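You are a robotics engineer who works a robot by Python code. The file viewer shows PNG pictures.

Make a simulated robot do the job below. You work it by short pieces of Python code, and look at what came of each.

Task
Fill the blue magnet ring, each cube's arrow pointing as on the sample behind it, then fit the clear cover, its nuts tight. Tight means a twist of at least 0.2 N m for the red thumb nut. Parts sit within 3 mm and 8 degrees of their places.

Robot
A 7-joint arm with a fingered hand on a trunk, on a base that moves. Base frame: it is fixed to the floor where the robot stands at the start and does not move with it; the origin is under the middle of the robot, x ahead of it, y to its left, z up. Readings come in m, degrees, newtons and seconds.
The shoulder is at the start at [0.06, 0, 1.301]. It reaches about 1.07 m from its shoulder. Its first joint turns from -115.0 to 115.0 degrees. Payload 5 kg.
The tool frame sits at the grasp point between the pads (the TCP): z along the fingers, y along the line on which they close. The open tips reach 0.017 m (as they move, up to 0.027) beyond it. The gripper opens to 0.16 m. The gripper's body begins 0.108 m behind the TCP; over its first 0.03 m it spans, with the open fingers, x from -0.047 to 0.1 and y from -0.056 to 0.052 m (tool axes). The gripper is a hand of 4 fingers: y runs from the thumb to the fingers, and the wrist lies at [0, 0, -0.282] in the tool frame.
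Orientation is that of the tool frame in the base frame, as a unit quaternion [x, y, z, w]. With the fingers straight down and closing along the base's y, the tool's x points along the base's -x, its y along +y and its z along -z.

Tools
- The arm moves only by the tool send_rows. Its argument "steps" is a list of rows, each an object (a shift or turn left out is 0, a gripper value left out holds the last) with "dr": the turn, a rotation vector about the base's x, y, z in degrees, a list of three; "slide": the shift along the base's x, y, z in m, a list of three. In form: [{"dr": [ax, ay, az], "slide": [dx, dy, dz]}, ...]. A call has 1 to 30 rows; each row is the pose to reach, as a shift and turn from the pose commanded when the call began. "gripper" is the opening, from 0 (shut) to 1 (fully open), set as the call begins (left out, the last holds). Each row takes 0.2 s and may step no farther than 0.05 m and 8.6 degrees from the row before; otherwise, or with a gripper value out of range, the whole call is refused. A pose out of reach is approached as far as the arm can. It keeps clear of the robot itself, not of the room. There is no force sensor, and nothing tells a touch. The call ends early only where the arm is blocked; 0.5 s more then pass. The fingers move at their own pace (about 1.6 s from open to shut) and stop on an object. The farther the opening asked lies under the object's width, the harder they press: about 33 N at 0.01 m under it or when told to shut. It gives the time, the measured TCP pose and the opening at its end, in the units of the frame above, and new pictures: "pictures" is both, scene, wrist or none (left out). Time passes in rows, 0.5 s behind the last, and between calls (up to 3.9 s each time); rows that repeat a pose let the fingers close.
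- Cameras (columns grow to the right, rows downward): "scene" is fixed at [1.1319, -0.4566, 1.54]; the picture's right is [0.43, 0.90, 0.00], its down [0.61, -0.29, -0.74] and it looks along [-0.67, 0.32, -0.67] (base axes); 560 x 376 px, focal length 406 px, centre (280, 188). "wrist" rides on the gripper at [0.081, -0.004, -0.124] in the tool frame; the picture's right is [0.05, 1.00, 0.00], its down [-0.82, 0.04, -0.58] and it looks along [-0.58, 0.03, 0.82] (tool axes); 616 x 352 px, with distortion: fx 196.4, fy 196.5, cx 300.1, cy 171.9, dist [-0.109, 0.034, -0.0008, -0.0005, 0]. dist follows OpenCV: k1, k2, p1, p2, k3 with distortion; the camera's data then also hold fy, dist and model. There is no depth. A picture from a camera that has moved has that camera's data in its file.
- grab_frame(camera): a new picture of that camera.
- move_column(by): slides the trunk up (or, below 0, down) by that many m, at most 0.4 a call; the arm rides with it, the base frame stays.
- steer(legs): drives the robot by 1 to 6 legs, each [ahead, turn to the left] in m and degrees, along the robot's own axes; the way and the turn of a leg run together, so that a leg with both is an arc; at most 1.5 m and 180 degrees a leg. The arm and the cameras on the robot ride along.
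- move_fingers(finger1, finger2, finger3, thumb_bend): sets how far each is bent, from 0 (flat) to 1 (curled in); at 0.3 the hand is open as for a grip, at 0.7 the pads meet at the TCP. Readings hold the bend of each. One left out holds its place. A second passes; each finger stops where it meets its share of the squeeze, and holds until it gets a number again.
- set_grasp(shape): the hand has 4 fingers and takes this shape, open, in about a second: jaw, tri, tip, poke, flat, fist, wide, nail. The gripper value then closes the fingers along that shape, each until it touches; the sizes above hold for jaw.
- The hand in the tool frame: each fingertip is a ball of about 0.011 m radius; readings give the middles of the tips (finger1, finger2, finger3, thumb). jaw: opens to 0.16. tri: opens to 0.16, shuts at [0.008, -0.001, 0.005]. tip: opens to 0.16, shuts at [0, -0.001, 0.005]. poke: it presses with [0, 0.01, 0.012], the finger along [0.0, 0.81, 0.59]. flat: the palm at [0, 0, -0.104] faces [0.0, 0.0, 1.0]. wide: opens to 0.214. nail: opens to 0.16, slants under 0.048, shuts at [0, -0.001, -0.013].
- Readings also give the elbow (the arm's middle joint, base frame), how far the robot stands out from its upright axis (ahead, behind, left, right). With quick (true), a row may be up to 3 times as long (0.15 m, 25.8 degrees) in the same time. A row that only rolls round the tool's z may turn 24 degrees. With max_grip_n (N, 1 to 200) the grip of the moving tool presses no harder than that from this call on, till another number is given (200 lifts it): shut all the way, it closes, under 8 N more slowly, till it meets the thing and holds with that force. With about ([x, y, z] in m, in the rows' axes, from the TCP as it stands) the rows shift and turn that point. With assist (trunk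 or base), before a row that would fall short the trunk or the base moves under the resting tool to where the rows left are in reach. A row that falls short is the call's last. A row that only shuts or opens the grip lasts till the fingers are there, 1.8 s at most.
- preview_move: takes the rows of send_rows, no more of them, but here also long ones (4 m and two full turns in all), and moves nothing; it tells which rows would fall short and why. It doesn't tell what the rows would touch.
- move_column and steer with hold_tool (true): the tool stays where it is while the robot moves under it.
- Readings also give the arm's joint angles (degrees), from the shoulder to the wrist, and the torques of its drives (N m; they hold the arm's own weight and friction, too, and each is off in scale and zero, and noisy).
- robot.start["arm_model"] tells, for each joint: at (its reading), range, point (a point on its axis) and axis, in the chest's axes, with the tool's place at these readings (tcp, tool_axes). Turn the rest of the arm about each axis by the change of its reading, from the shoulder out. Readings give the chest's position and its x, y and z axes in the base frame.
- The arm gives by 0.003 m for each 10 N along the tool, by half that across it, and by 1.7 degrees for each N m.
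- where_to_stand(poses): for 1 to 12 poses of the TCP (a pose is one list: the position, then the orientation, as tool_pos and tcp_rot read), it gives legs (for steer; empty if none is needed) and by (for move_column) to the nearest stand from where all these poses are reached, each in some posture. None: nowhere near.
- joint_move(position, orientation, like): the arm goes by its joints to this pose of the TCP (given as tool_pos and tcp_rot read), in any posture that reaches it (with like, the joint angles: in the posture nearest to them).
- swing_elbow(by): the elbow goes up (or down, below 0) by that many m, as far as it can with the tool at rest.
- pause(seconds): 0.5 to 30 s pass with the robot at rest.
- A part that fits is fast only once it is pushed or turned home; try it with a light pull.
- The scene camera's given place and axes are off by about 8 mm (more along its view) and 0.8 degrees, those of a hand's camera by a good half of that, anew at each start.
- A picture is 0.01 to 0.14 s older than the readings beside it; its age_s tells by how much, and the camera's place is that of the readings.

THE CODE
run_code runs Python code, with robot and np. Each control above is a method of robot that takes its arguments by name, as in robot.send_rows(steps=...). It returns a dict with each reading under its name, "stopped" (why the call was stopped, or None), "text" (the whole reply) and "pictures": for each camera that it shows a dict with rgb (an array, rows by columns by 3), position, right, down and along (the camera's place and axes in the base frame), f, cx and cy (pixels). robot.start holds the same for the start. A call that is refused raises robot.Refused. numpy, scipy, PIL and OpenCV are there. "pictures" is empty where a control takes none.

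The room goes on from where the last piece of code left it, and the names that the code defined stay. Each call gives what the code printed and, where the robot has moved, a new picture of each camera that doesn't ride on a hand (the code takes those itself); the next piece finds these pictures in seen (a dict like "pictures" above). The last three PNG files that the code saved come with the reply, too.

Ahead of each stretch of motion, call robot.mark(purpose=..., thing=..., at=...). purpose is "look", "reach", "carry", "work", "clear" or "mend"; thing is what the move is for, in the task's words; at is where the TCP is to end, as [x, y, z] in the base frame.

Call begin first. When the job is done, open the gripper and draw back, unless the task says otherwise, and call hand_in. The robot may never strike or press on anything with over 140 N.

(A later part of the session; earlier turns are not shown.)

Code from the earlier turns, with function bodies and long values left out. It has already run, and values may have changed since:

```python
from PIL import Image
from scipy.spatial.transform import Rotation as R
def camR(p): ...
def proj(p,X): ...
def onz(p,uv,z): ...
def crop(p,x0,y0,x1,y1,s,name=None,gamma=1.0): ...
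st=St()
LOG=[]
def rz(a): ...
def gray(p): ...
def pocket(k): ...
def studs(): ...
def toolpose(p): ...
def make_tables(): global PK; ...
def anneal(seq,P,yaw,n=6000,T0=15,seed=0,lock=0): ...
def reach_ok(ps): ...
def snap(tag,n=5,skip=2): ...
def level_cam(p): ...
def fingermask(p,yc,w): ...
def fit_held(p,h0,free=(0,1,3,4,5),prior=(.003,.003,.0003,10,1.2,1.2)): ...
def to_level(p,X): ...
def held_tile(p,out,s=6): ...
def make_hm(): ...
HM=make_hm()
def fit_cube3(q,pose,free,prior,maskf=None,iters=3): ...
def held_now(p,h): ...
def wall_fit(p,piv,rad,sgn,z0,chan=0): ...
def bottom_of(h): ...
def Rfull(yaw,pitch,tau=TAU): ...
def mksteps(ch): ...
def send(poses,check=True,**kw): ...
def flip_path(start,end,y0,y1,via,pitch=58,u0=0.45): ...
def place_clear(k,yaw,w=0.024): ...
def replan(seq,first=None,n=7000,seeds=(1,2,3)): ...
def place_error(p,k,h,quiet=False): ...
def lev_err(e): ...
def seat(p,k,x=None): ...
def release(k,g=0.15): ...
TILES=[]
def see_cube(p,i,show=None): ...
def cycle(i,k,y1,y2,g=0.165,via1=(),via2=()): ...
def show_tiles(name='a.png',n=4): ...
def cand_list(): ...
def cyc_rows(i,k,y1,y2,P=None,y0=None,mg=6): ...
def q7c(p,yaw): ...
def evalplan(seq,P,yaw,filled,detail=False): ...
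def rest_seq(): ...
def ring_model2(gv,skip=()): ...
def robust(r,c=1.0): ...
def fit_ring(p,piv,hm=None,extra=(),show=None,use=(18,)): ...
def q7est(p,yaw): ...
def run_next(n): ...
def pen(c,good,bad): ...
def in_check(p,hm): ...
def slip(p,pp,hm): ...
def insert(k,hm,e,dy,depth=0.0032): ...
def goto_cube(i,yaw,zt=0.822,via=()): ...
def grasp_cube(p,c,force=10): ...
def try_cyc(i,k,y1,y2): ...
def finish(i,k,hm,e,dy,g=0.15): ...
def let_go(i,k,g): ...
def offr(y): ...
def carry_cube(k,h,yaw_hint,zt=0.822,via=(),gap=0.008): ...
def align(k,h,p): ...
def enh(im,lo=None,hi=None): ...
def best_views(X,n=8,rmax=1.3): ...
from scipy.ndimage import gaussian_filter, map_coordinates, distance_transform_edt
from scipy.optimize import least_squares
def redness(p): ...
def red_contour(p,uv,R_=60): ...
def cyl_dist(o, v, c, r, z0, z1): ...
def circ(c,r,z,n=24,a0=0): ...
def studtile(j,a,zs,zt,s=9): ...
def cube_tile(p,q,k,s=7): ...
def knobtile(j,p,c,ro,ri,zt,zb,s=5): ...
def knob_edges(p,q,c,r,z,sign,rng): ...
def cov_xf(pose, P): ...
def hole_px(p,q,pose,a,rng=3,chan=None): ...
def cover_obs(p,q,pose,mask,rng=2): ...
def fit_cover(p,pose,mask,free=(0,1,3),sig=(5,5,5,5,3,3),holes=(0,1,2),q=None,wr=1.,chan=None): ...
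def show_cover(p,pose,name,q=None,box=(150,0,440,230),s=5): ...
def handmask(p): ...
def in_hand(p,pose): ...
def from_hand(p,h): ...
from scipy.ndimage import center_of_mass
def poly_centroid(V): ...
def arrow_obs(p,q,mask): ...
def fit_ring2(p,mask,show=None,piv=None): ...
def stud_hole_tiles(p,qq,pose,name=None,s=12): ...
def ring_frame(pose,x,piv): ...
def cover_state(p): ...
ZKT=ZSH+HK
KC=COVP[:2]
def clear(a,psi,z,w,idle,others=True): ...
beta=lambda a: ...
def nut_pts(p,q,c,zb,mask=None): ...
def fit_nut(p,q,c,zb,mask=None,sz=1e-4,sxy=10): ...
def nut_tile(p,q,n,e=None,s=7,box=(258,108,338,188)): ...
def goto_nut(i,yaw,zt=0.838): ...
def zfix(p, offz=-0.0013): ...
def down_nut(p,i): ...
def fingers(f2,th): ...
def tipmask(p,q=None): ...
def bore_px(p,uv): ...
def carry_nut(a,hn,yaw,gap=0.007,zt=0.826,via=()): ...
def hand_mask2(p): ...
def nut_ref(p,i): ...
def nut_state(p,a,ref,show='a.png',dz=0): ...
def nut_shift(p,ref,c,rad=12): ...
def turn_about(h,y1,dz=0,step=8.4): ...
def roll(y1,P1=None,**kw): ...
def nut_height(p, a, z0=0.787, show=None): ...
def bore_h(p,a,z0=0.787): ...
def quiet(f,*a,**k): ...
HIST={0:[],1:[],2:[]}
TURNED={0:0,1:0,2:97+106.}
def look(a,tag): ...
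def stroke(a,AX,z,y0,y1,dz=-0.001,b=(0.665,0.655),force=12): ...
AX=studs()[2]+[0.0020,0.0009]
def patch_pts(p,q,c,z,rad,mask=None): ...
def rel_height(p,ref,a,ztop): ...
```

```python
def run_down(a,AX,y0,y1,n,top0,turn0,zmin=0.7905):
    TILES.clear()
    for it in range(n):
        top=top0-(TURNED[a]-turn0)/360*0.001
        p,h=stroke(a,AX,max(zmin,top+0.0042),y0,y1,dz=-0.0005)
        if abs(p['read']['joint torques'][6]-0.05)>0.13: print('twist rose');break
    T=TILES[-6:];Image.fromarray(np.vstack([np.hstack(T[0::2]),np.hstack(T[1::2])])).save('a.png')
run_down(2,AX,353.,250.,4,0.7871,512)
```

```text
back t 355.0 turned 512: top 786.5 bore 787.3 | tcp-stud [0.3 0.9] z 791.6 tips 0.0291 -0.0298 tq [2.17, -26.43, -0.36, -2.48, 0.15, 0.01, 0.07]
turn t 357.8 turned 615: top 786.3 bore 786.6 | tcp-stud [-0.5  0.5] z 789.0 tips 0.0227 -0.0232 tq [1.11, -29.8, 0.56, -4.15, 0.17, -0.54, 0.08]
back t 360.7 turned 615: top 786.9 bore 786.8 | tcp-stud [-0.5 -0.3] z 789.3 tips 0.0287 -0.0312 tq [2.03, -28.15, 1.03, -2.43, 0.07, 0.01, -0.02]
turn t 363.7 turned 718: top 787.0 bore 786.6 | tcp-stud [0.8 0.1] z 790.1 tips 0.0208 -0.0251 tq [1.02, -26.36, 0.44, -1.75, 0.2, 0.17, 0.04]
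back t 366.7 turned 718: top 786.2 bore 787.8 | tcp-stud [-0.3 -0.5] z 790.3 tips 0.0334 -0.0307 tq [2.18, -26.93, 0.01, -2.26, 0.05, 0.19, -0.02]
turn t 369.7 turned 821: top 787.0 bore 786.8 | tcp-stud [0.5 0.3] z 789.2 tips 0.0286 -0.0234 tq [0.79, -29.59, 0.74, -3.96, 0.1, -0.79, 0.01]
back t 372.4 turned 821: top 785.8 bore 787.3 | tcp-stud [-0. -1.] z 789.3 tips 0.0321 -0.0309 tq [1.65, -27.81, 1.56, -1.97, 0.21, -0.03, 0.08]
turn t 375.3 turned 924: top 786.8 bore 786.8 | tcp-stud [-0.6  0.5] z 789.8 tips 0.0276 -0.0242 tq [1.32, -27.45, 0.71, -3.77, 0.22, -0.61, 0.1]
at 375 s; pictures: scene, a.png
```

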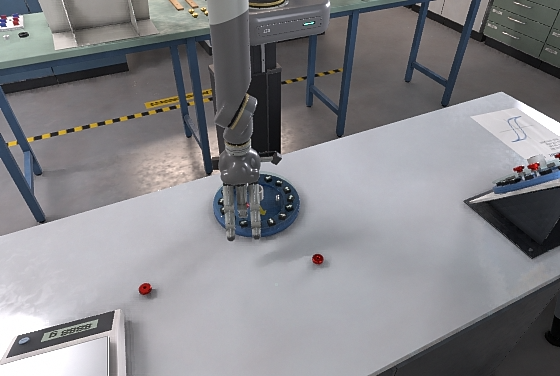

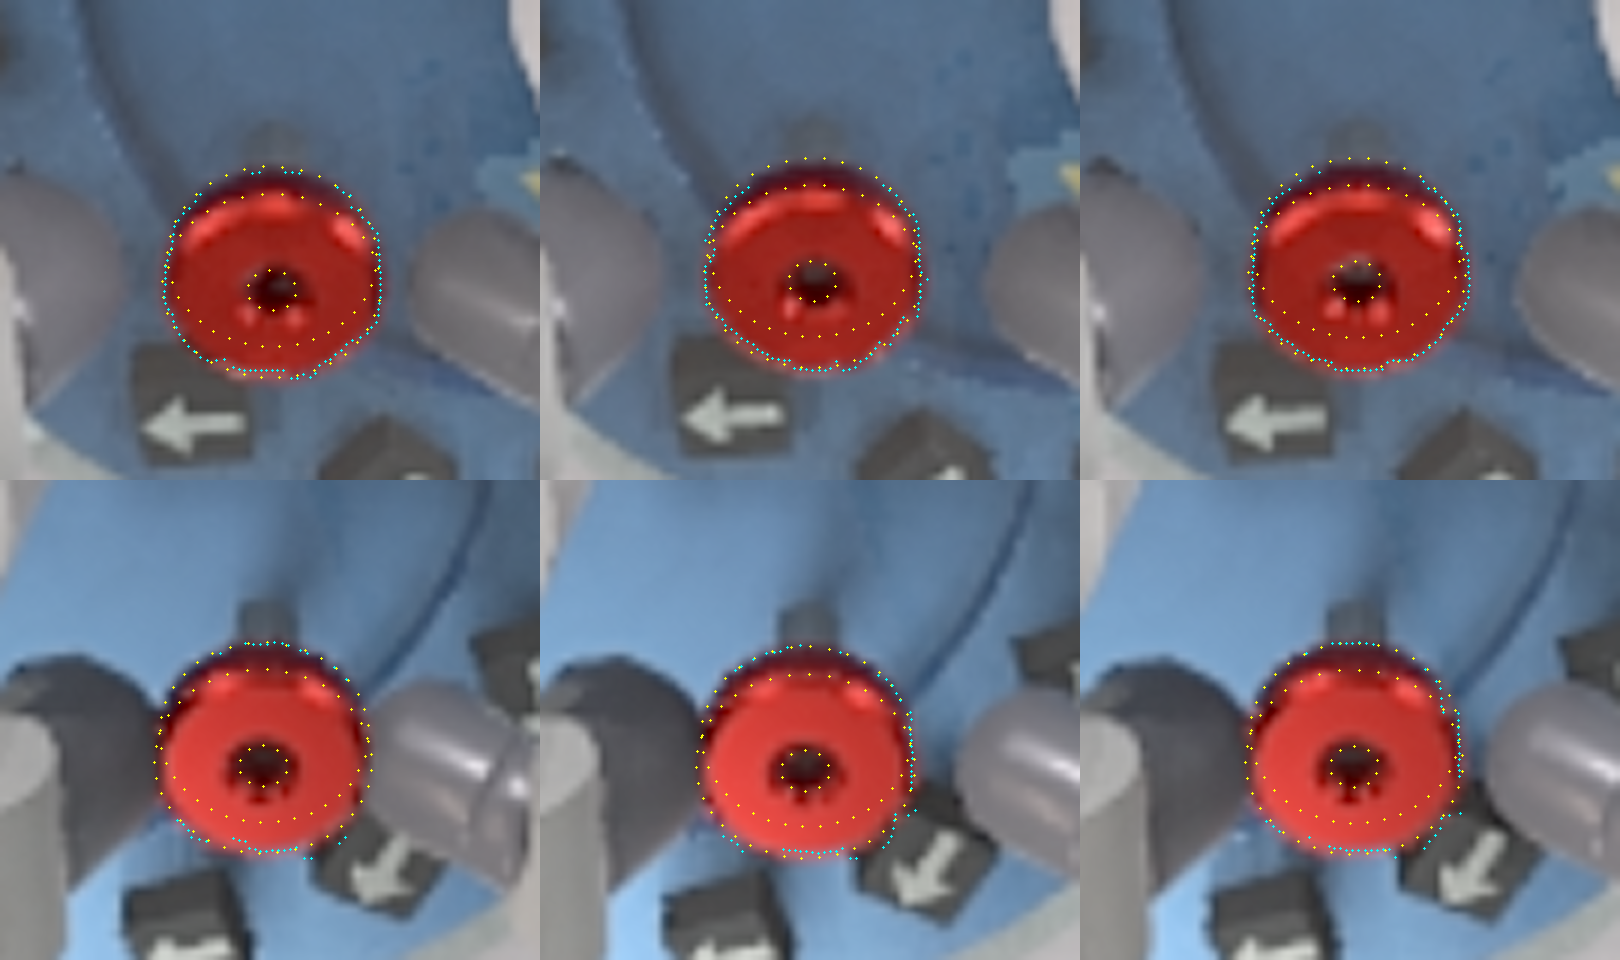

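```python
from scipy.ndimage import spline_filter
def rel_height(p,ref,a,ztop):
    q=ref['q'];hm=hand_mask2(ref);G=[];A=gaussian_filter(gray(ref),.7);Bs=spline_filter(gaussian_filter(gray(p),.7))
    ch=lambda x:gaussian_filter(np.clip(redness(x)/(gray(x)+15),0,0.6),.7);A2=ch(ref);B2=spline_filter(ch(p))
    for k in range(16):
        d=(np.r_[pocket(k),0.7648]-q['position'])@camR(q)
        if d[2]<0.03 or np.hypot(d[0],d[1])/d[2]>1.3: continue
        U,X=patch_pts(ref,q,pocket(k),0.7648,0.0085,hm)
        if len(U)>80: G.append((U,X,0,A,Bs))
    U,X=patch_pts(ref,q,KC,ZKT,0.0205,HM);d=np.linalg.norm(X[:,:2]-KC,axis=1);G.append((U[d>0.0135],X[d>0.0135],0,A,Bs))
    U,X=patch_pts(ref,q,studs()[a],ztop,0.019);D=(X[:,:2]-studs()[a])@rz(ref['cmd'][1]);ok=(np.linalg.norm(D,axis=1)>0.009)&(np.abs(D[:,1])<0.010)
    G.append((U[ok],X[ok],1,A2,B2));G.append((U[ok],X[ok],1,A,Bs));piv=np.r_[studs()[a],ztop]
    av=[A_[U[:,1].astype(int),U[:,0].astype(int)] for U,X,n,A_,B_ in G]
    def f(y):
        M=R.from_rotvec(y[3:6],degrees=True).as_matrix();out=[]
        for (U,X,n,A_,B_),a_ in zip(G,av):
            X2=(X+[0,0,n*y[6]*1e-3]-piv)@M.T+piv+y[:3]*1e-3;uv=proj(p['q'],X2);b=map_coordinates(B_,[uv[:,1],uv[:,0]],order=3,prefilter=False,mode='nearest')
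            out.append((b-b.mean())/b.std()-(a_-a_.mean())/a_.std())
        return np.r_[np.concatenate(out),y[3:6]*2]
    return least_squares(f,np.zeros(7),loss='soft_l1',f_scale=0.3,jac='3-point').x[6]
for tag in('back','turn'):
    L=[p for p in LOG if p['tag']==tag and 'q' in p];print(tag,[round(float(rel_height(p,L[1],2,0.7878)),2) for p in L])
for p in LOG[-10:]: print(p['tag'],p['read']['bend'],p['read']['fingertips'][1],p['read']['fingertips'][3],round((p['Pr'][2]-p['cmd'][0][2])*1e3,1),p['cmd'][0][2])
Image.fromarray(np.hstack([crop(LOG[-2],230,80,400,220,5,gamma=.8),crop(LOG[-1],230,80,400,220,5,gamma=.8)])).save('a.png')
```

```text
back [0.26, 0.0, -0.23, -0.53, -0.77, -1.0, -1.18, -1.47]
turn [0.4, -0.0, -0.27, -0.5, -0.77, -1.0, -1.22, -1.26]
back [0.02, 0.59, 0.0, 0.61] [0.0004, 0.032, 0.0067] [0.0005, -0.0313, 0.0037] -2.1 0.7922
turn [0.02, 0.64, 0.0, 0.64] [-0.0004, 0.0213, 0.0083] [-0.0004, -0.0229, 0.0035] -0.4 0.7912
back [0.02, 0.6, 0.0, 0.61] [0.0006, 0.0291, 0.0092] [-0.0001, -0.0298, 0.0039] 0.3 0.7913
turn [0.02, 0.64, 0.0, 0.65] [0.0002, 0.0227, 0.006] [0.0, -0.0232, 0.0034] -1.8 0.7908000000000001
back [0.02, 0.62, 0.0, 0.61] [0.0001, 0.0287, 0.0063] [0.0, -0.0312, 0.0043] -1.7 0.7910138888888889
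turn [0.02, 0.65, 0.0, 0.64] [-0.0004, 0.0208, 0.0071] [0.0005, -0.0251, 0.0042] -0.4 0.790513888888889
back [0.02, 0.59, 0.0, 0.61] [-0.0001, 0.0334, 0.0072] [0.0001, -0.0307, 0.0044] -0.4 0.7907277777777778
turn [0.02, 0.61, 0.0, 0.64] [-0.0007, 0.0286, 0.0042] [0.0001, -0.0234, 0.0043] -1.0 0.7902277777777779
back [0.02, 0.59, 0.0, 0.6] [0.0, 0.0321, 0.0062] [-0.0003, -0.0309, 0.0039] -1.2 0.7905
turn [0.02, 0.61, 0.0, 0.63] [0.001, 0.0276, 0.006] [-0.0007, -0.0242, 0.0024] -0.2 0.79
at 375 s; pictures: a.png
```

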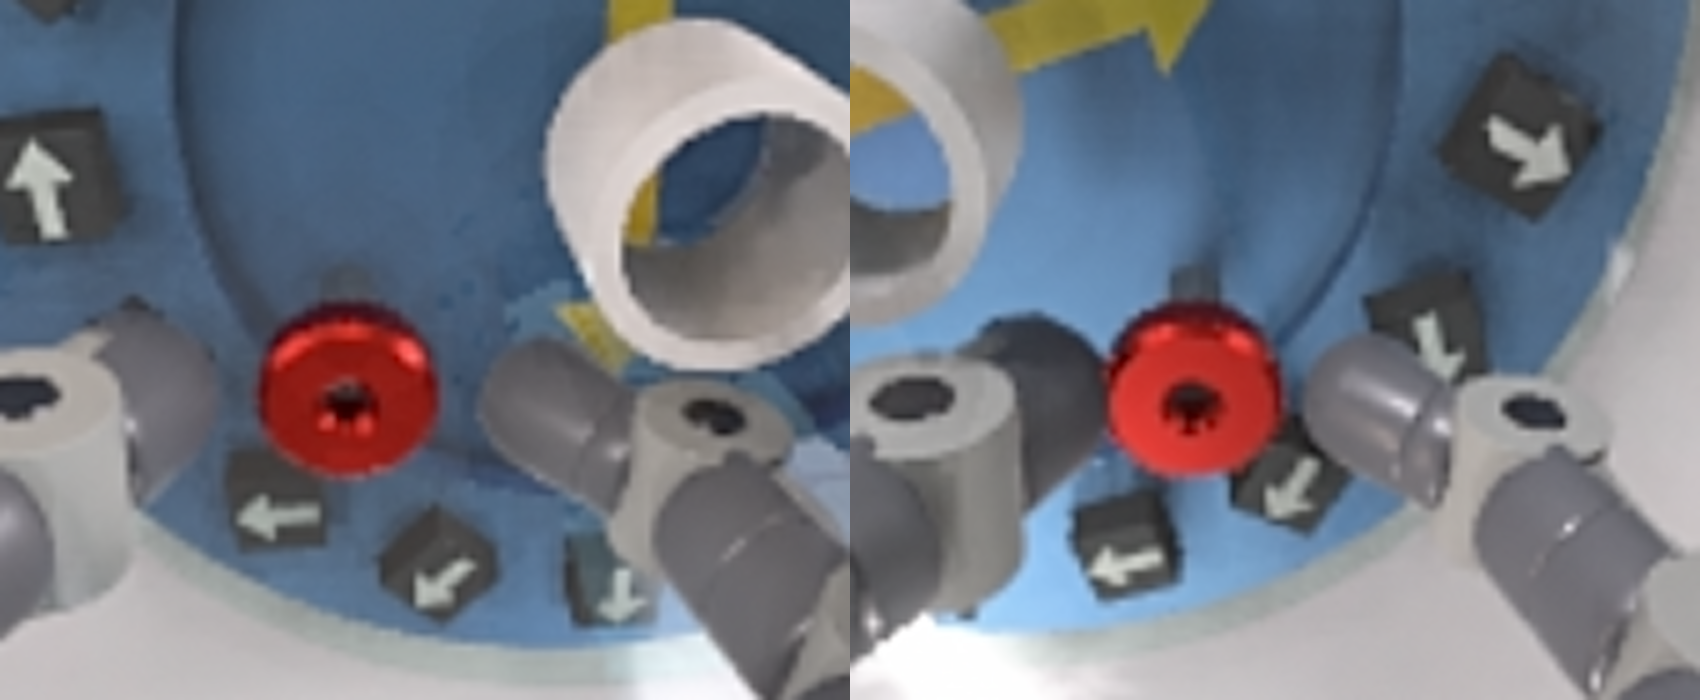

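```python
TILES.clear()
fingers(0.595,0.612);roll(353.,np.r_[AX,0.7924],max_grip_n=20);p,h=look(2,'back');LB=[p for p in LOG if p['tag']=='back'];print('rel',rel_height(p,LB[1],2,0.7878))
r=fingers(0.68,0.665);print(r['bend'],r['fingertips'],r['joint torques'],r['joint angles']);pa=snap('shut',5,2)
r=roll(318.);TURNED[2]+=35;p,h=look(2,'part');print(r['bend'],r['joint angles'])
Image.fromarray(np.hstack([crop(pa,230,80,400,220,5,gamma=.8),crop(p,230,80,400,220,5,gamma=.8)])).save('a.png')
```

```text
back t 378.3 turned 924: top 785.5 bore 787.9 | tcp-stud [-0.3 -0.6] z 790.7 tips 0.0315 -0.0306 tq [1.1, -29.65, 0.88, -2.16, 0.24, 0.03, -0.01]
rel -1.2400914332476232
[0.0, 0.63, 0.0, 0.66] [[0.0297, 0.1268, -0.0171], [0.0005, 0.0239, 0.0089], [-0.0297, 0.1256, -0.017], [-0.0005, -0.0209, 0.0032]] [0.4, -25.79, 2.21, -1.7, 0.13, -0.18, 0.06] [35.9, 56.1, 4.0, 120.9, -51.1, 5.1, -68.2]
part t 380.7 turned 959: top 784.8 bore 786.4 | tcp-stud [-1.2 -0.1] z 791.7 tips 0.0226 -0.0223 tq [0.77, -28.07, 0.37, -2.27, 0.27, 0.01, 0.12]
[0.0, 0.63, 0.0, 0.66] [34.2, 56.1, 2.4, 120.8, -34.2, 4.4, -48.9]
at 381 s; pictures: scene, a.png
```

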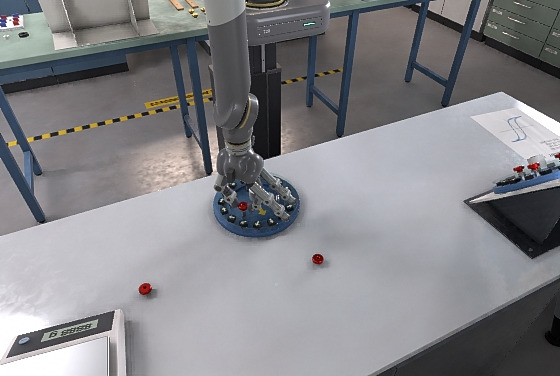

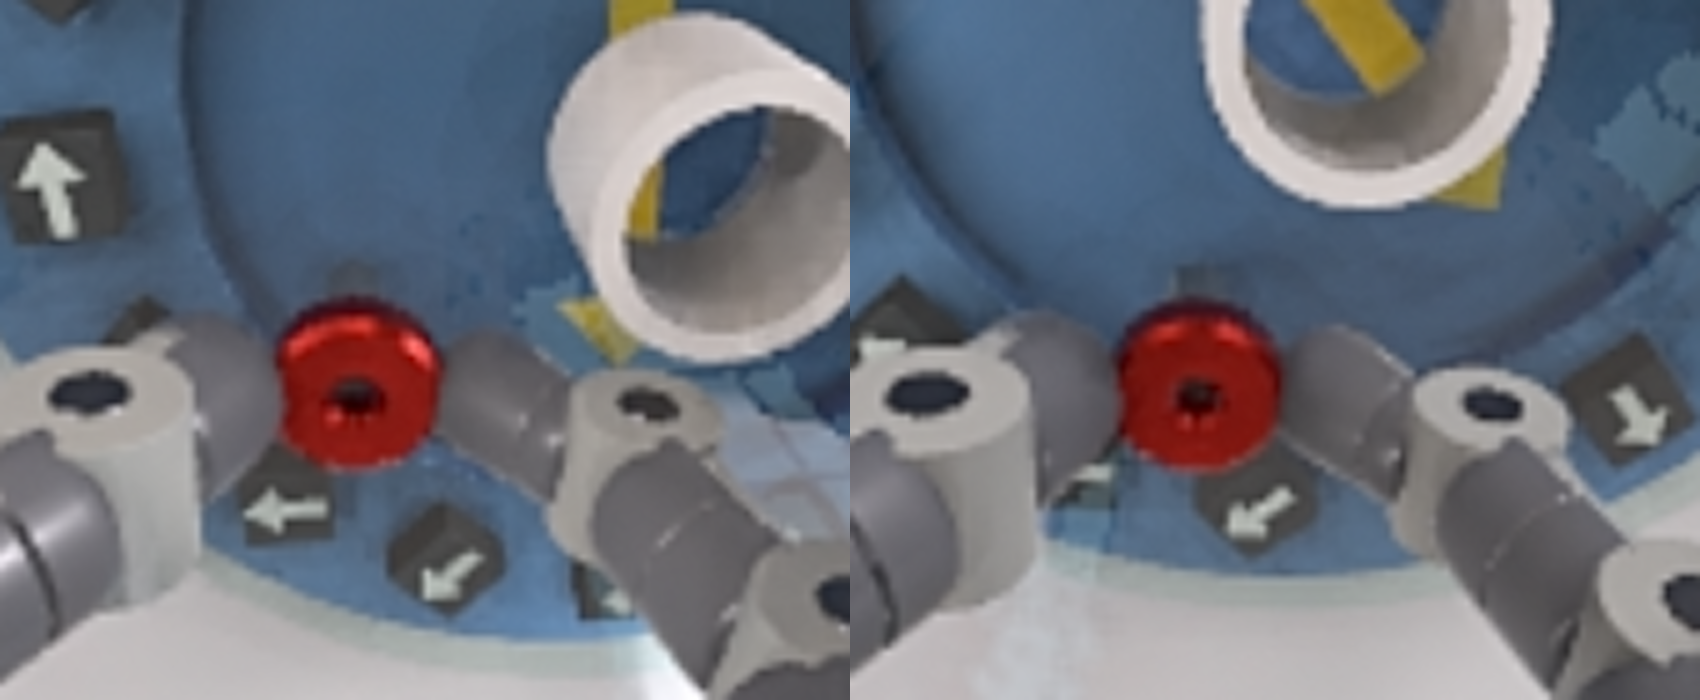

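```python
rs=[robot.grab_frame(camera='wrist') for i in range(6)];print(rs[0].keys());print(rs[0]['text'][:600])
print([r.get('joint torques') for r in rs])
tq7=[p['read']['joint torques'][6] for p in LOG if p['tag'][:3] in('hov','pre','bac')];print(np.mean(tq7),np.std(tq7),len(tq7))
```

```text
dict_keys(['stopped', 'text', 'taken', 'pictures'])
taken
[None, None, None, None, None, None]
0.046818181818181814 0.044625006269725084 66
at 381 s; pictures: none, as the robot has not moved
```

```python
r=roll(301.);TURNED[2]+=17;print(r['joint torques'])
r=send([(st.P,st.yaw)],check=False,gripper=0.10,max_grip_n=22);print(r['shape'],r['width'],r['bend'],r['fingertips'],r['joint torques'],r['tool_pos'])
pa=snap('firm',5,2);crop(pa,200,60,440,240,5,'a.png',gamma=.8)
```

```text
[0.31, -28.1, 2.73, -3.6, 0.33, -0.82, 0.13]
tip 0.017 [0.0, 0.63, 0.0, 0.65] [[0.0306, 0.1277, -0.0174], [-0.0002, 0.0219, 0.0085], [-0.0297, 0.1256, -0.017], [-0.0004, -0.0237, 0.005]] [0.78, -27.81, 1.45, -3.32, 0.11, -0.43, 0.09] [0.4033, -0.2133, 0.7922]
at 382 s; pictures: scene, a.png
```

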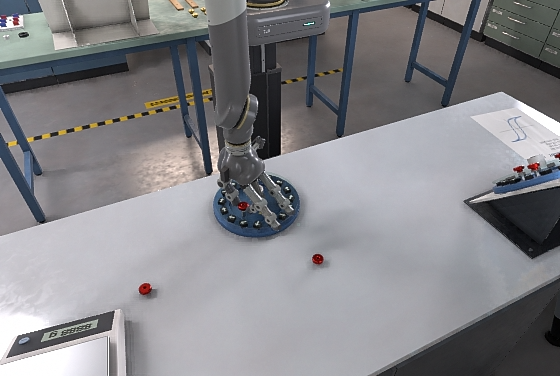

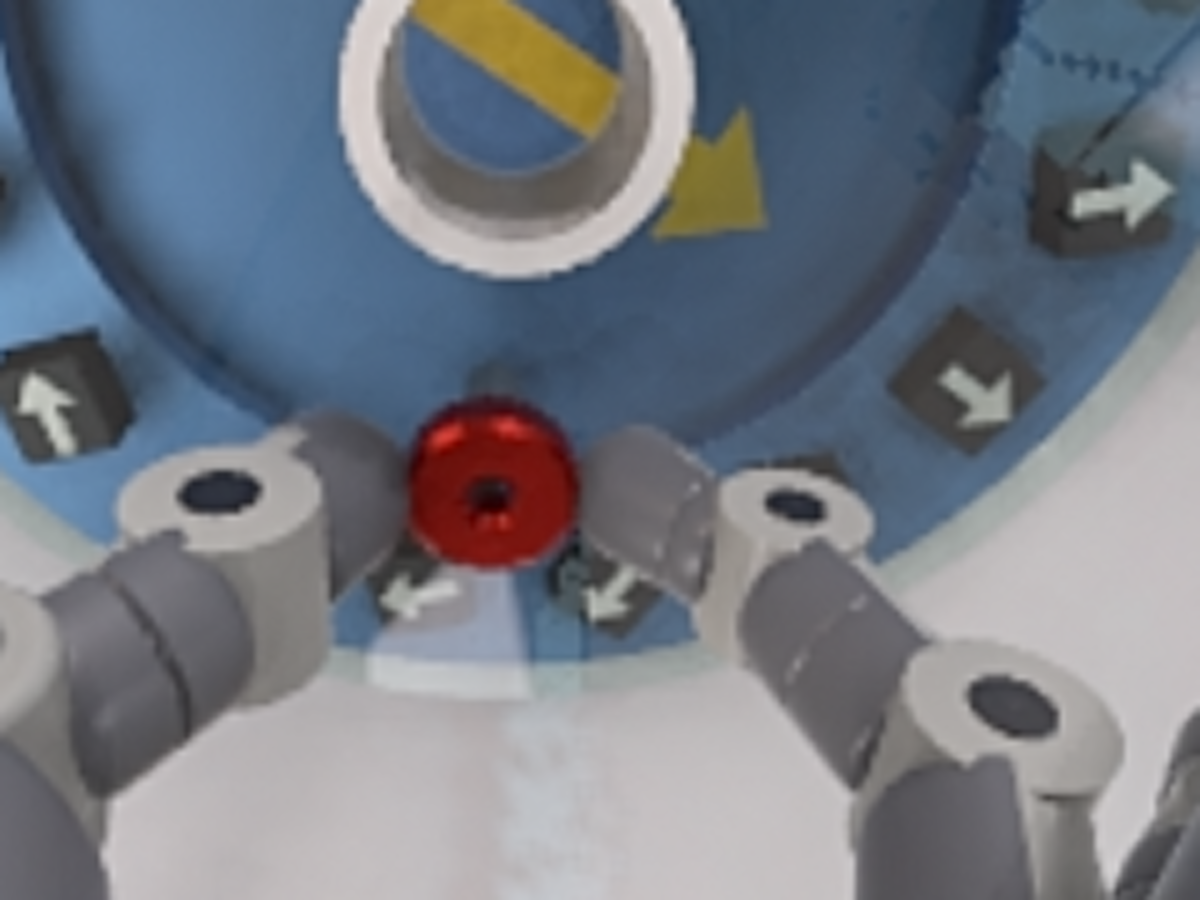

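```python
y0=st.yaw;ps=[(st.P,y0)]*3+[(st.P,y0-d) for d in(4,11,18,25)]
r=send(ps,gripper=0.0,max_grip_n=22);TURNED[2]+=25;print(r['shape'],r['width'],r['bend'],r['fingertips'],r['joint torques'],r['tool_pos'],r['joint angles'])
p,h=look(2,'part');crop(p,200,60,440,240,5,'a.png',gamma=.8)
```

```text
tip 0.0178 [0.26, 0.65, 0.27, 0.65] [[0.0301, 0.0954, 0.0043], [-0.0004, 0.0201, 0.0072], [-0.0292, 0.0944, 0.0047], [-0.0008, -0.0222, 0.003]] [1.66, -30.26, 0.5, -3.98, 0.28, -0.72, 0.07] [0.4035, -0.2146, 0.7908] [32.3, 56.3, 0.6, 120.4, -13.5, 4.2, -26.3]
part t 384.2 turned 1001: top 784.9 bore 787.1 | tcp-stud [-0.5  0. ] z 790.2 tips 0.0201 -0.0222 tq [1.66, -30.26, 0.5, -3.98, 0.28, -0.72, 0.07]
at 384 s; pictures: scene, a.png
```

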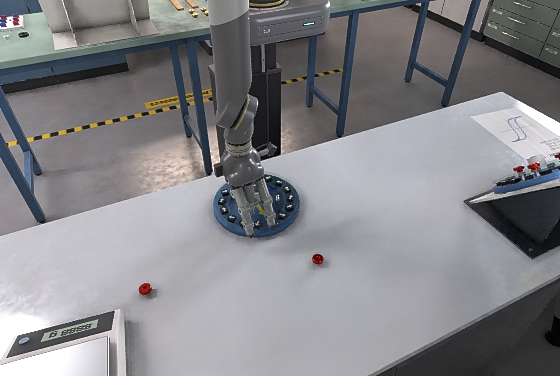

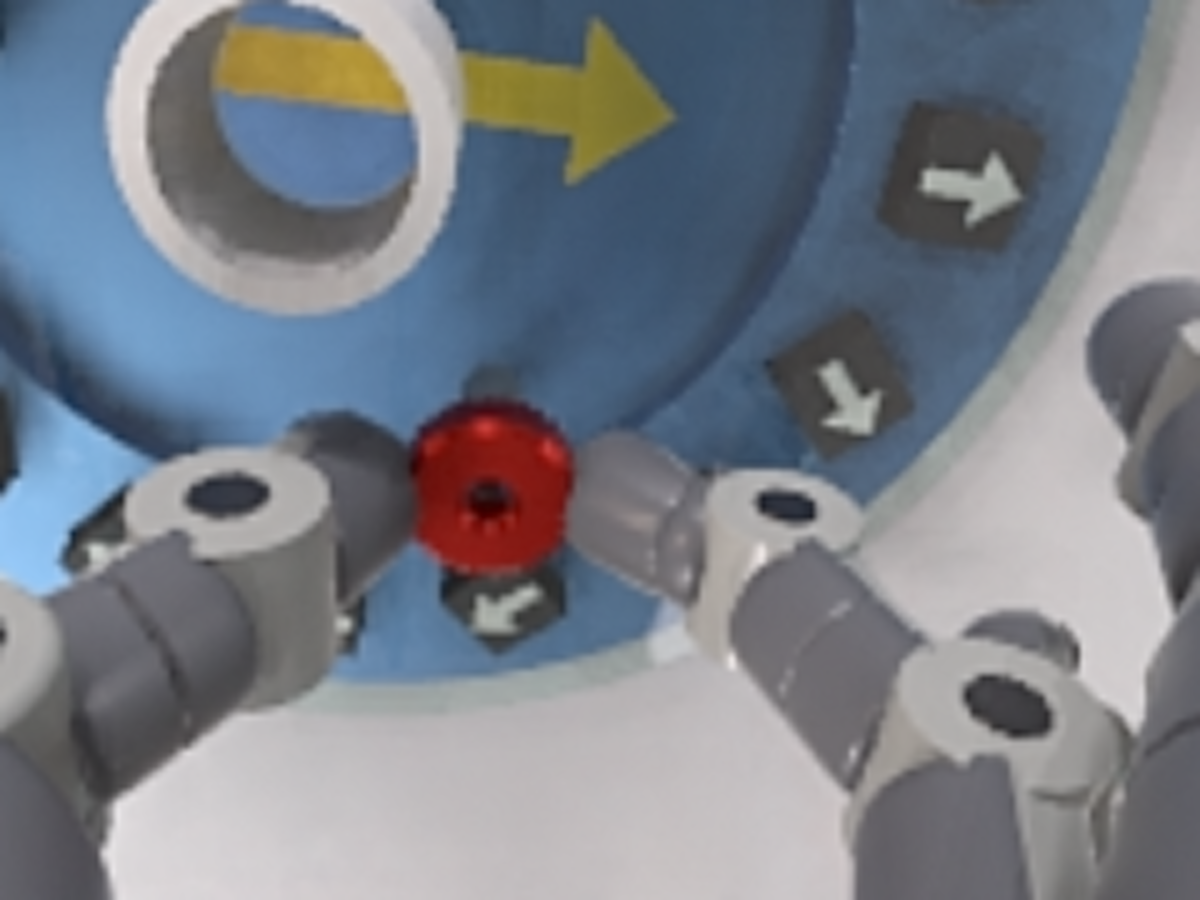

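```python
r=roll(250.);TURNED[2]+=26;p,h=look(2,'turn');LT=[x for x in LOG if x['tag']=='turn'];print('rel',rel_height(p,LT[1],2,0.7878),r['bend'])
if r['joint torques'][6]<0.2:
    fingers(0.595,0.612);print(st.last['bend']);roll(353.,np.r_[AX,0.7922],max_grip_n=60);p,h=look(2,'back');print('rel',rel_height(p,LB[1],2,0.7878))
    r=fingers(0.675,0.665);print(r['bend'],r['fingertips'],r['joint torques']);pa=snap('shut',5,2)
    r=roll(250.);TURNED[2]+=103;p,h=look(2,'turn');print('rel',rel_height(p,LT[1],2,0.7878),r['bend'])
    Image.fromarray(np.hstack([crop(pa,230,80,400,220,5,gamma=.8),crop(p,230,80,400,220,5,gamma=.8)])).save('a.png')
```

```text
turn t 385.1 turned 1027: top 786.2 bore 786.9 | tcp-stud [0.2 0.4] z 790.1 tips 0.0201 -0.0229 tq [0.56, -31.37, 0.4, -4.41, 0.29, -0.61, 0.08]
rel -1.7812250006563457 [0.26, 0.65, 0.27, 0.65]
[0.02, 0.59, 0.01, 0.6]
back t 388.0 turned 1027: top 786.3 bore 787.4 | tcp-stud [-0.6 -1.1] z 790.5 tips 0.0326 -0.0301 tq [1.15, -29.1, 0.82, -2.57, 0.09, -0.07, 0.04]
rel -1.402475762046726
[0.0, 0.63, 0.0, 0.66] [[0.0301, 0.127, -0.0173], [-0.0001, 0.0233, 0.0083], [-0.03, 0.1248, -0.0152], [-0.0001, -0.0208, 0.005]] [0.12, -25.71, 2.26, -1.53, 0.18, -0.14, -0.05]
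turn t 390.9 turned 1130: top 785.3 bore 787.3 | tcp-stud [0.5 0.6] z 791.6 tips 0.021 -0.0243 tq [1.06, -27.87, -0.53, -2.9, 0.1, -0.18, -0.01]
rel -2.0591735817014274 [0.0, 0.64, 0.0, 0.65]
at 391 s; pictures: scene, a.png
```

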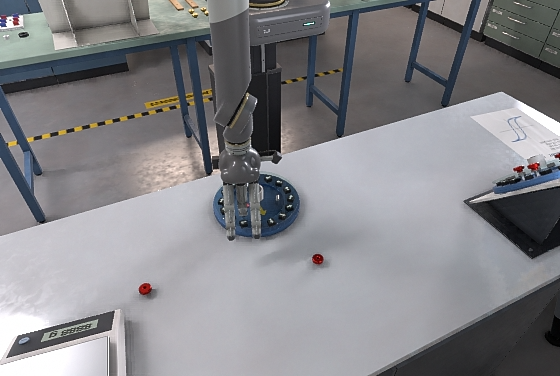

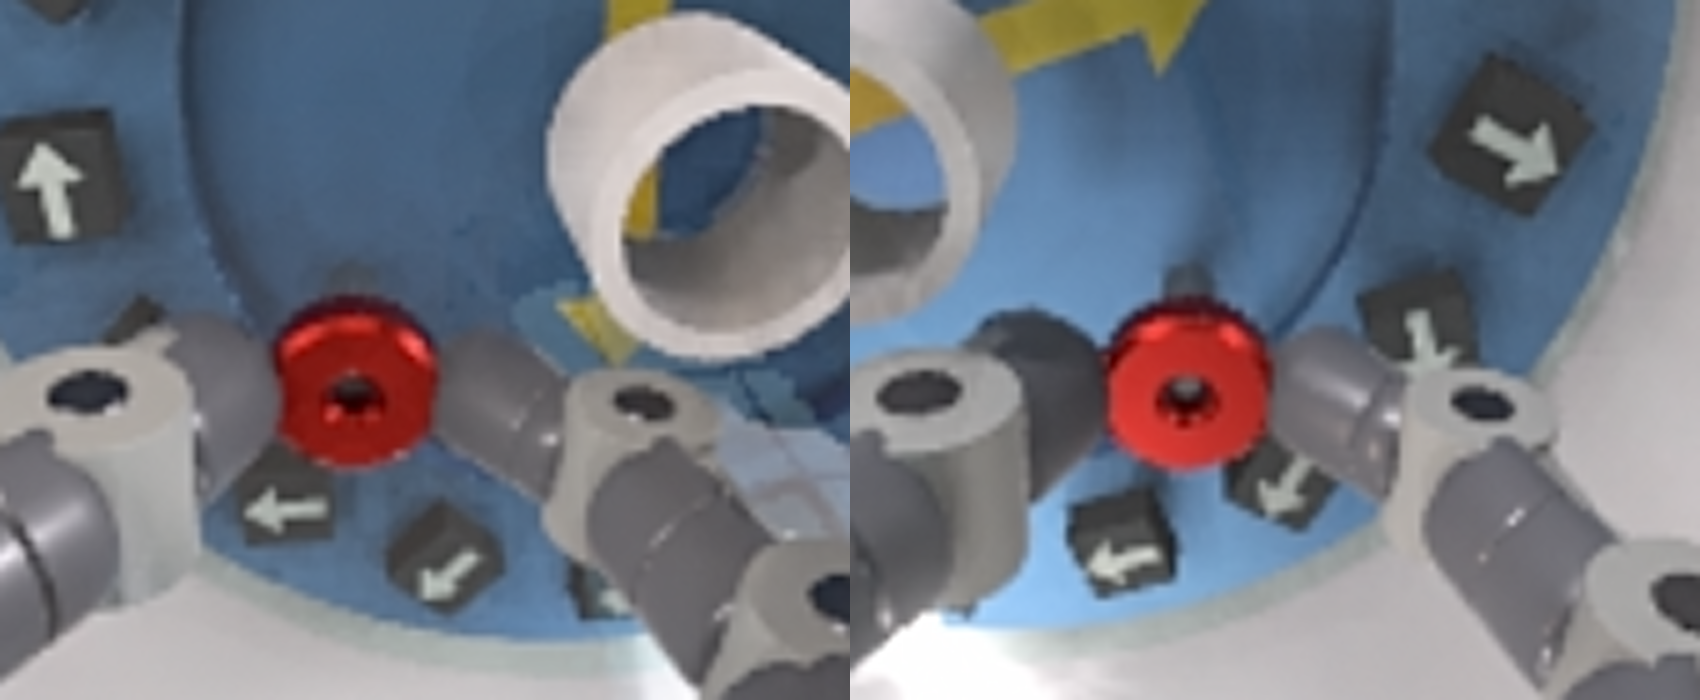

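```python
def firm_stroke(a,AX,z,y0,y1,force=22):
    fingers(0.595,0.612);roll(y0,np.r_[AX[:2],z]);p0_,h0=look(a,'back')
    n=int(np.ceil(abs(y1-y0)/22.5))+1;w=np.ones(n);w[0]=w[-1]=0.5;u=np.cumsum(w)/w.sum()
    r=send([(st.P,y0)]*3+[(st.P,y0+(y1-y0)*f) for f in u],gripper=0.0,max_grip_n=force);TURNED[a]+=y0-y1;p,h=look(a,'turn');print('  ',r['bend'],r['width']);return p
for it in range(2):
    p=firm_stroke(2,AX,0.7918,345.,250.);print('rel',rel_height(p,LT[1],2,0.7878))
    if p['read']['joint torques'][6]>0.18: break
crop(p,200,60,440,240,5,'a.png',gamma=.8)
```

```text
back t 393.8 turned 1130: top 784.8 bore 787.7 | tcp-stud [-0.9 -1.7] z 790.3 tips 0.0318 -0.0313 tq [1.43, -27.57, 1.7, -2.46, 0.29, -0.06, 0.11]
turn t 396.1 turned 1225: top 785.8 bore 787.1 | tcp-stud [-0.7  0.1] z 789.5 tips 0.0213 -0.0217 tq [-0.79, -30.83, 2.03, -5.03, 0.33, -0.71, 0.06]
   [0.15, 0.65, 0.23, 0.65] 0.0212
rel -2.231805186402539
back t 399.0 turned 1225: top 784.4 bore 787.2 | tcp-stud [-0.5 -0.6] z 790.1 tips 0.034 -0.031 tq [0.88, -27.7, 1.31, -2.85, 0.28, -0.07, 0.1]
turn t 401.2 turned 1320: top 785.3 bore 787.3 | tcp-stud [-0.1  0.3] z 789.2 tips 0.0194 -0.0234 tq [1.43, -30.64, 1.2, -3.53, 0.12, -0.37, 0.03]
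   [0.17, 0.65, 0.21, 0.64] 0.0231
rel -2.4553353454878284
at 401 s; pictures: scene, a.png
```

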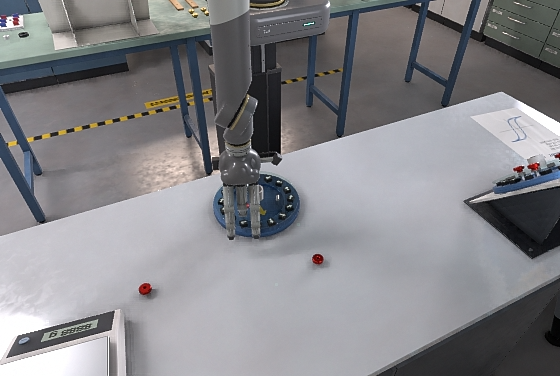

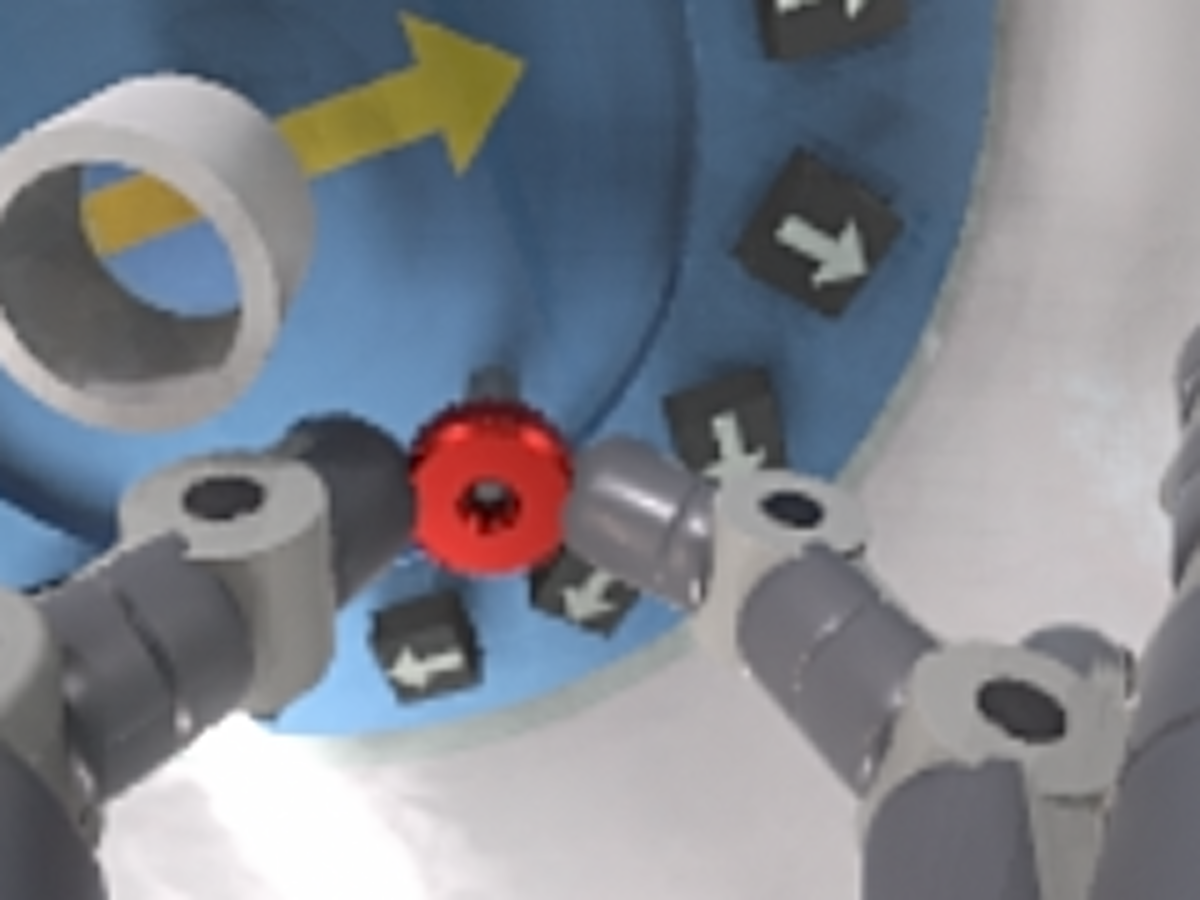

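```python
for it in range(3):
    p=firm_stroke(2,AX,0.7918,352.,250.);print('rel',rel_height(p,LT[1],2,0.7878))
    if p['read']['joint torques'][6]>0.17: break
crop(p,200,60,440,240,5,'a.png',gamma=.8)
```

```text
back t 404.1 turned 1320: top 784.3 bore 787.0 | tcp-stud [-0.4 -0.6] z 789.8 tips 0.032 -0.0312 tq [1.41, -28.08, 1.33, -2.62, 0.28, 0.01, 0.04]
turn t 406.3 turned 1422: top 785.2 bore 787.3 | tcp-stud [-0.5  0. ] z 789.4 tips 0.0209 -0.0215 tq [-0.8, -30.7, 2.29, -3.91, 0.28, -0.5, 0.04]
   [0.18, 0.65, 0.21, 0.65] 0.0224
rel -2.7300954847554846
back t 409.3 turned 1422: top 784.3 bore 786.8 | tcp-stud [-0.8 -1.1] z 790.3 tips 0.0318 -0.0313 tq [1.01, -28.19, 0.89, -2.46, 0.23, -0.15, 0.03]
turn t 411.5 turned 1524: top 784.6 bore 787.3 | tcp-stud [-1.1 -0.1] z 789.2 tips 0.0224 -0.0227 tq [0.62, -31.23, 1.63, -4.89, 0.17, -0.96, -0.03]
   [0.22, 0.65, 0.22, 0.65] 0.0235
rel -2.8417829794892437
back t 414.3 turned 1524: top 783.8 bore 787.1 | tcp-stud [ 0.2 -1.1] z 790.1 tips 0.0327 -0.0308 tq [0.67, -27.9, 0.75, -2.57, 0.2, -0.06, 0.09]
turn t 416.6 turned 1626: top 784.3 bore 786.6 | tcp-stud [-1.   0.4] z 789.1 tips 0.0219 -0.0209 tq [1.1, -30.75, 0.87, -4.07, 0.13, -0.64, 0.07]
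   [0.24, 0.65, 0.25, 0.65] 0.0223
rel -3.0962428809909843
at 417 s; pictures: scene, a.png
```

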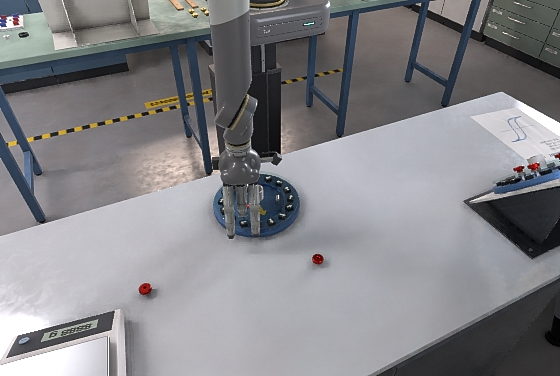

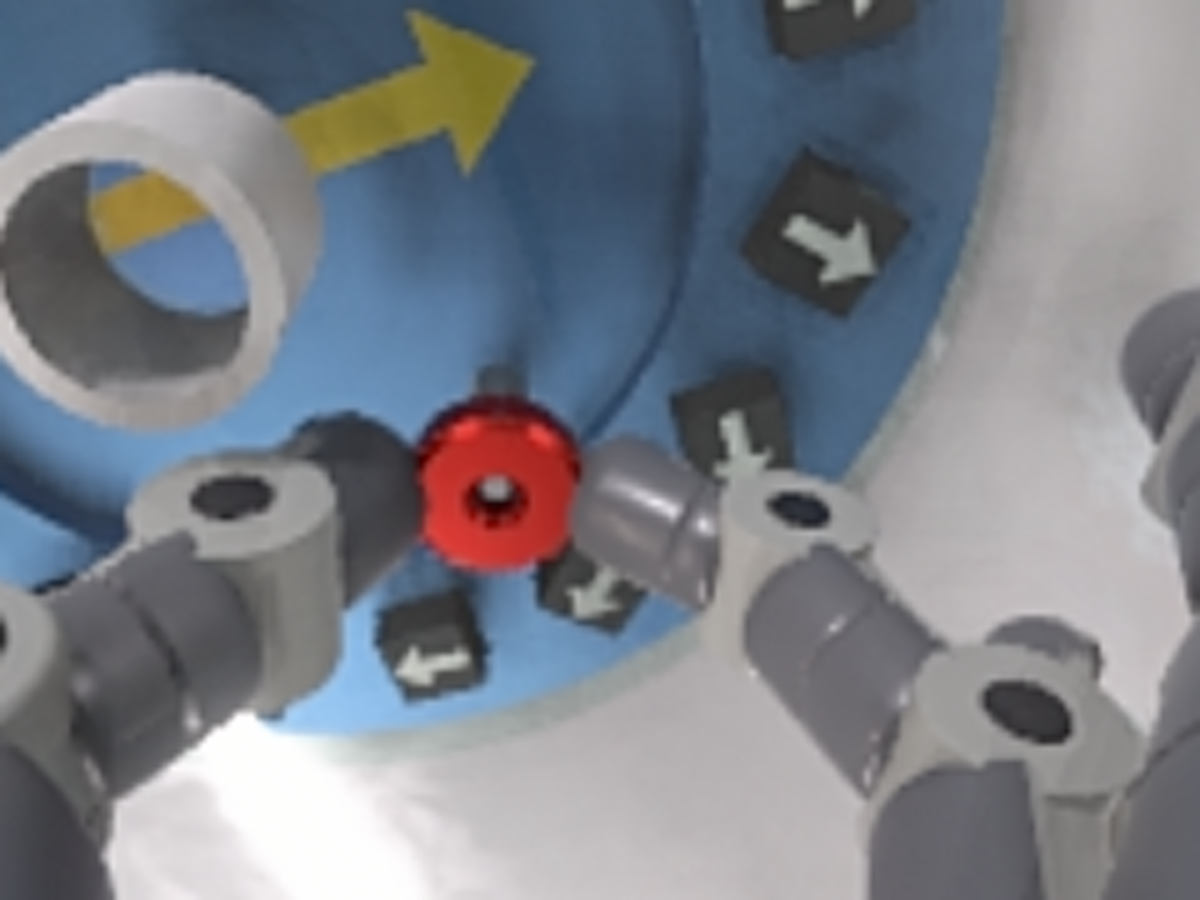

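```python
for it in range(3):
    p=firm_stroke(2,AX,0.7914,352.,250.);print('rel',rel_height(p,LT[1],2,0.7878))
    if p['read']['joint torques'][6]>0.17: break
crop(p,200,60,440,240,5,'a.png',gamma=.8)
```

```text
back t 419.3 turned 1626: top 783.4 bore 786.4 | tcp-stud [-0.9 -1.2] z 790.3 tips 0.0332 -0.0312 tq [0.64, -27.83, 0.75, -2.33, 0.24, -0.15, -0.02]
turn t 421.6 turned 1728: top 783.8 bore 786.9 | tcp-stud [-0.2  0.4] z 789.3 tips 0.0207 -0.0223 tq [1.28, -32.07, 0.2, -5.08, 0.31, -0.88, 0.13]
   [0.23, 0.65, 0.22, 0.64] 0.0235
rel -3.3619066381019063
back t 424.5 turned 1728: top 783.5 bore 786.6 | tcp-stud [-1.  -0.4] z 790.1 tips 0.0324 -0.0313 tq [0.85, -28.21, 0.69, -2.76, 0.25, -0.16, 0.08]
turn t 426.8 turned 1830: top 784.1 bore 786.4 | tcp-stud [-0.5 -0.8] z 789.2 tips 0.021 -0.0225 tq [0.52, -30.0, 1.57, -4.19, 0.35, -0.63, 0.18]
   [0.18, 0.65, 0.22, 0.65] 0.0228
rel -3.4267056395468574
at 427 s; pictures: scene, a.png
```

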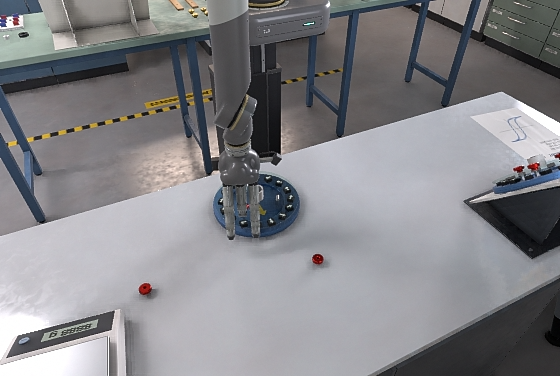

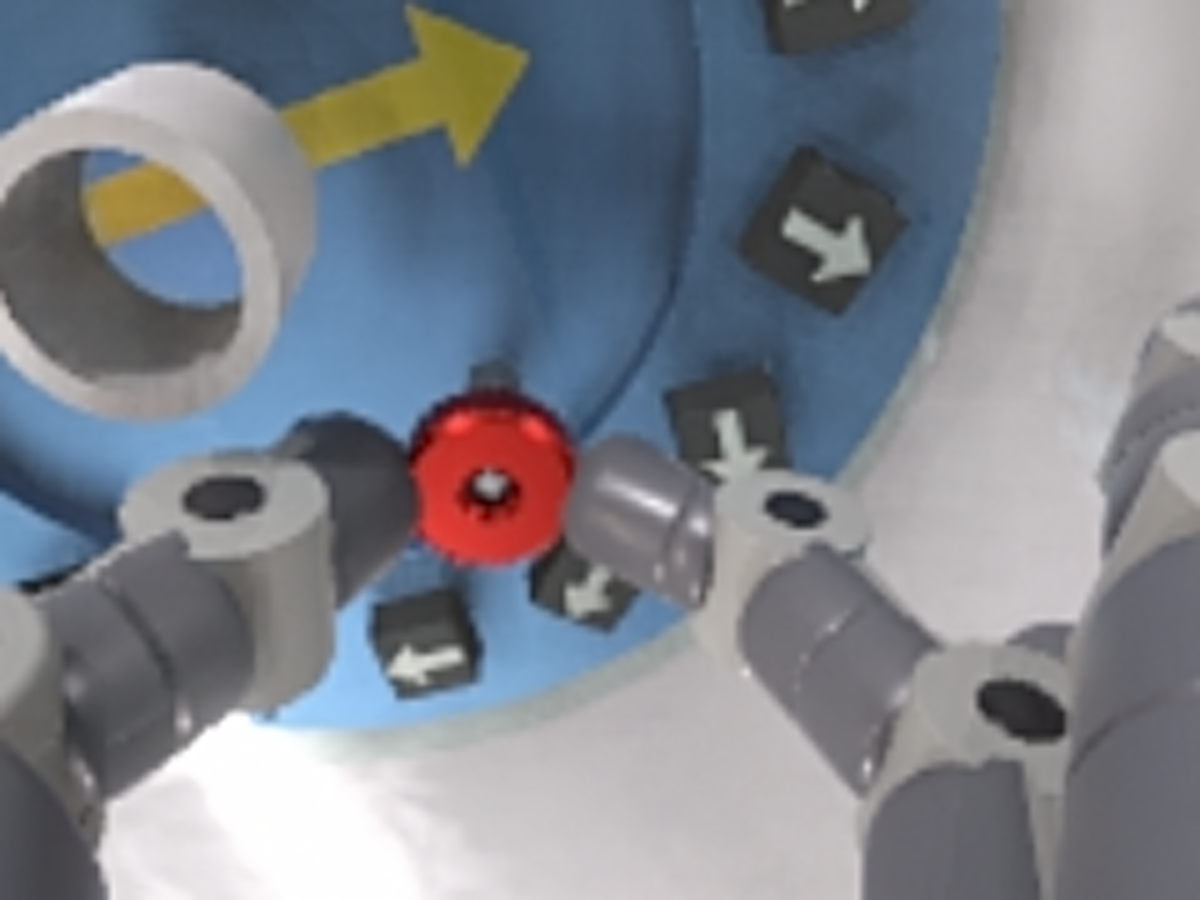

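```python
robot.mark(purpose='work',thing='red thumb nut (tighten)',at=[float(studs()[2][0]),float(studs()[2][1]),0.789])
fingers(0.595,0.612);roll(330.,np.r_[AX,0.7906]);p,h=look(2,'back')
r=send([(st.P,330.)]*5+[(st.P,330.-d) for d in(3,9,15)],gripper=0.0,max_grip_n=28);TURNED[2]+=15;p,h=look(2,'part');print(r['bend'],r['width'],r['fingertips'],r['joint angles'],p['cmd'][1],toolpose(p)[1])
crop(p,200,60,440,240,5,'a.png',gamma=.8)
```

```text
back t 429.6 turned 1830: top 782.1 bore 785.8 | tcp-stud [-0.8  0. ] z 789.6 tips 0.0317 -0.0303 tq [0.31, -28.04, 0.63, -2.58, 0.22, -0.12, 0.1]
part t 431.7 turned 1845: top 782.3 bore 785.8 | tcp-stud [-0.7 -0.2] z 788.9 tips 0.0212 -0.0211 tq [0.77, -28.49, 2.45, -2.02, 0.42, -0.24, 0.23]
[0.16, 0.65, 0.2, 0.65] 0.0233 [[0.0304, 0.1069, -0.0006], [-0.0002, 0.0212, 0.0049], [-0.03, 0.1032, 0.0012], [0.0002, -0.0211, 0.0026]] [34.6, 56.5, 2.7, 120.4, -38.1, 4.6, -42.7] 315.0 315.44199401457865
at 432 s; pictures: scene, a.png
```

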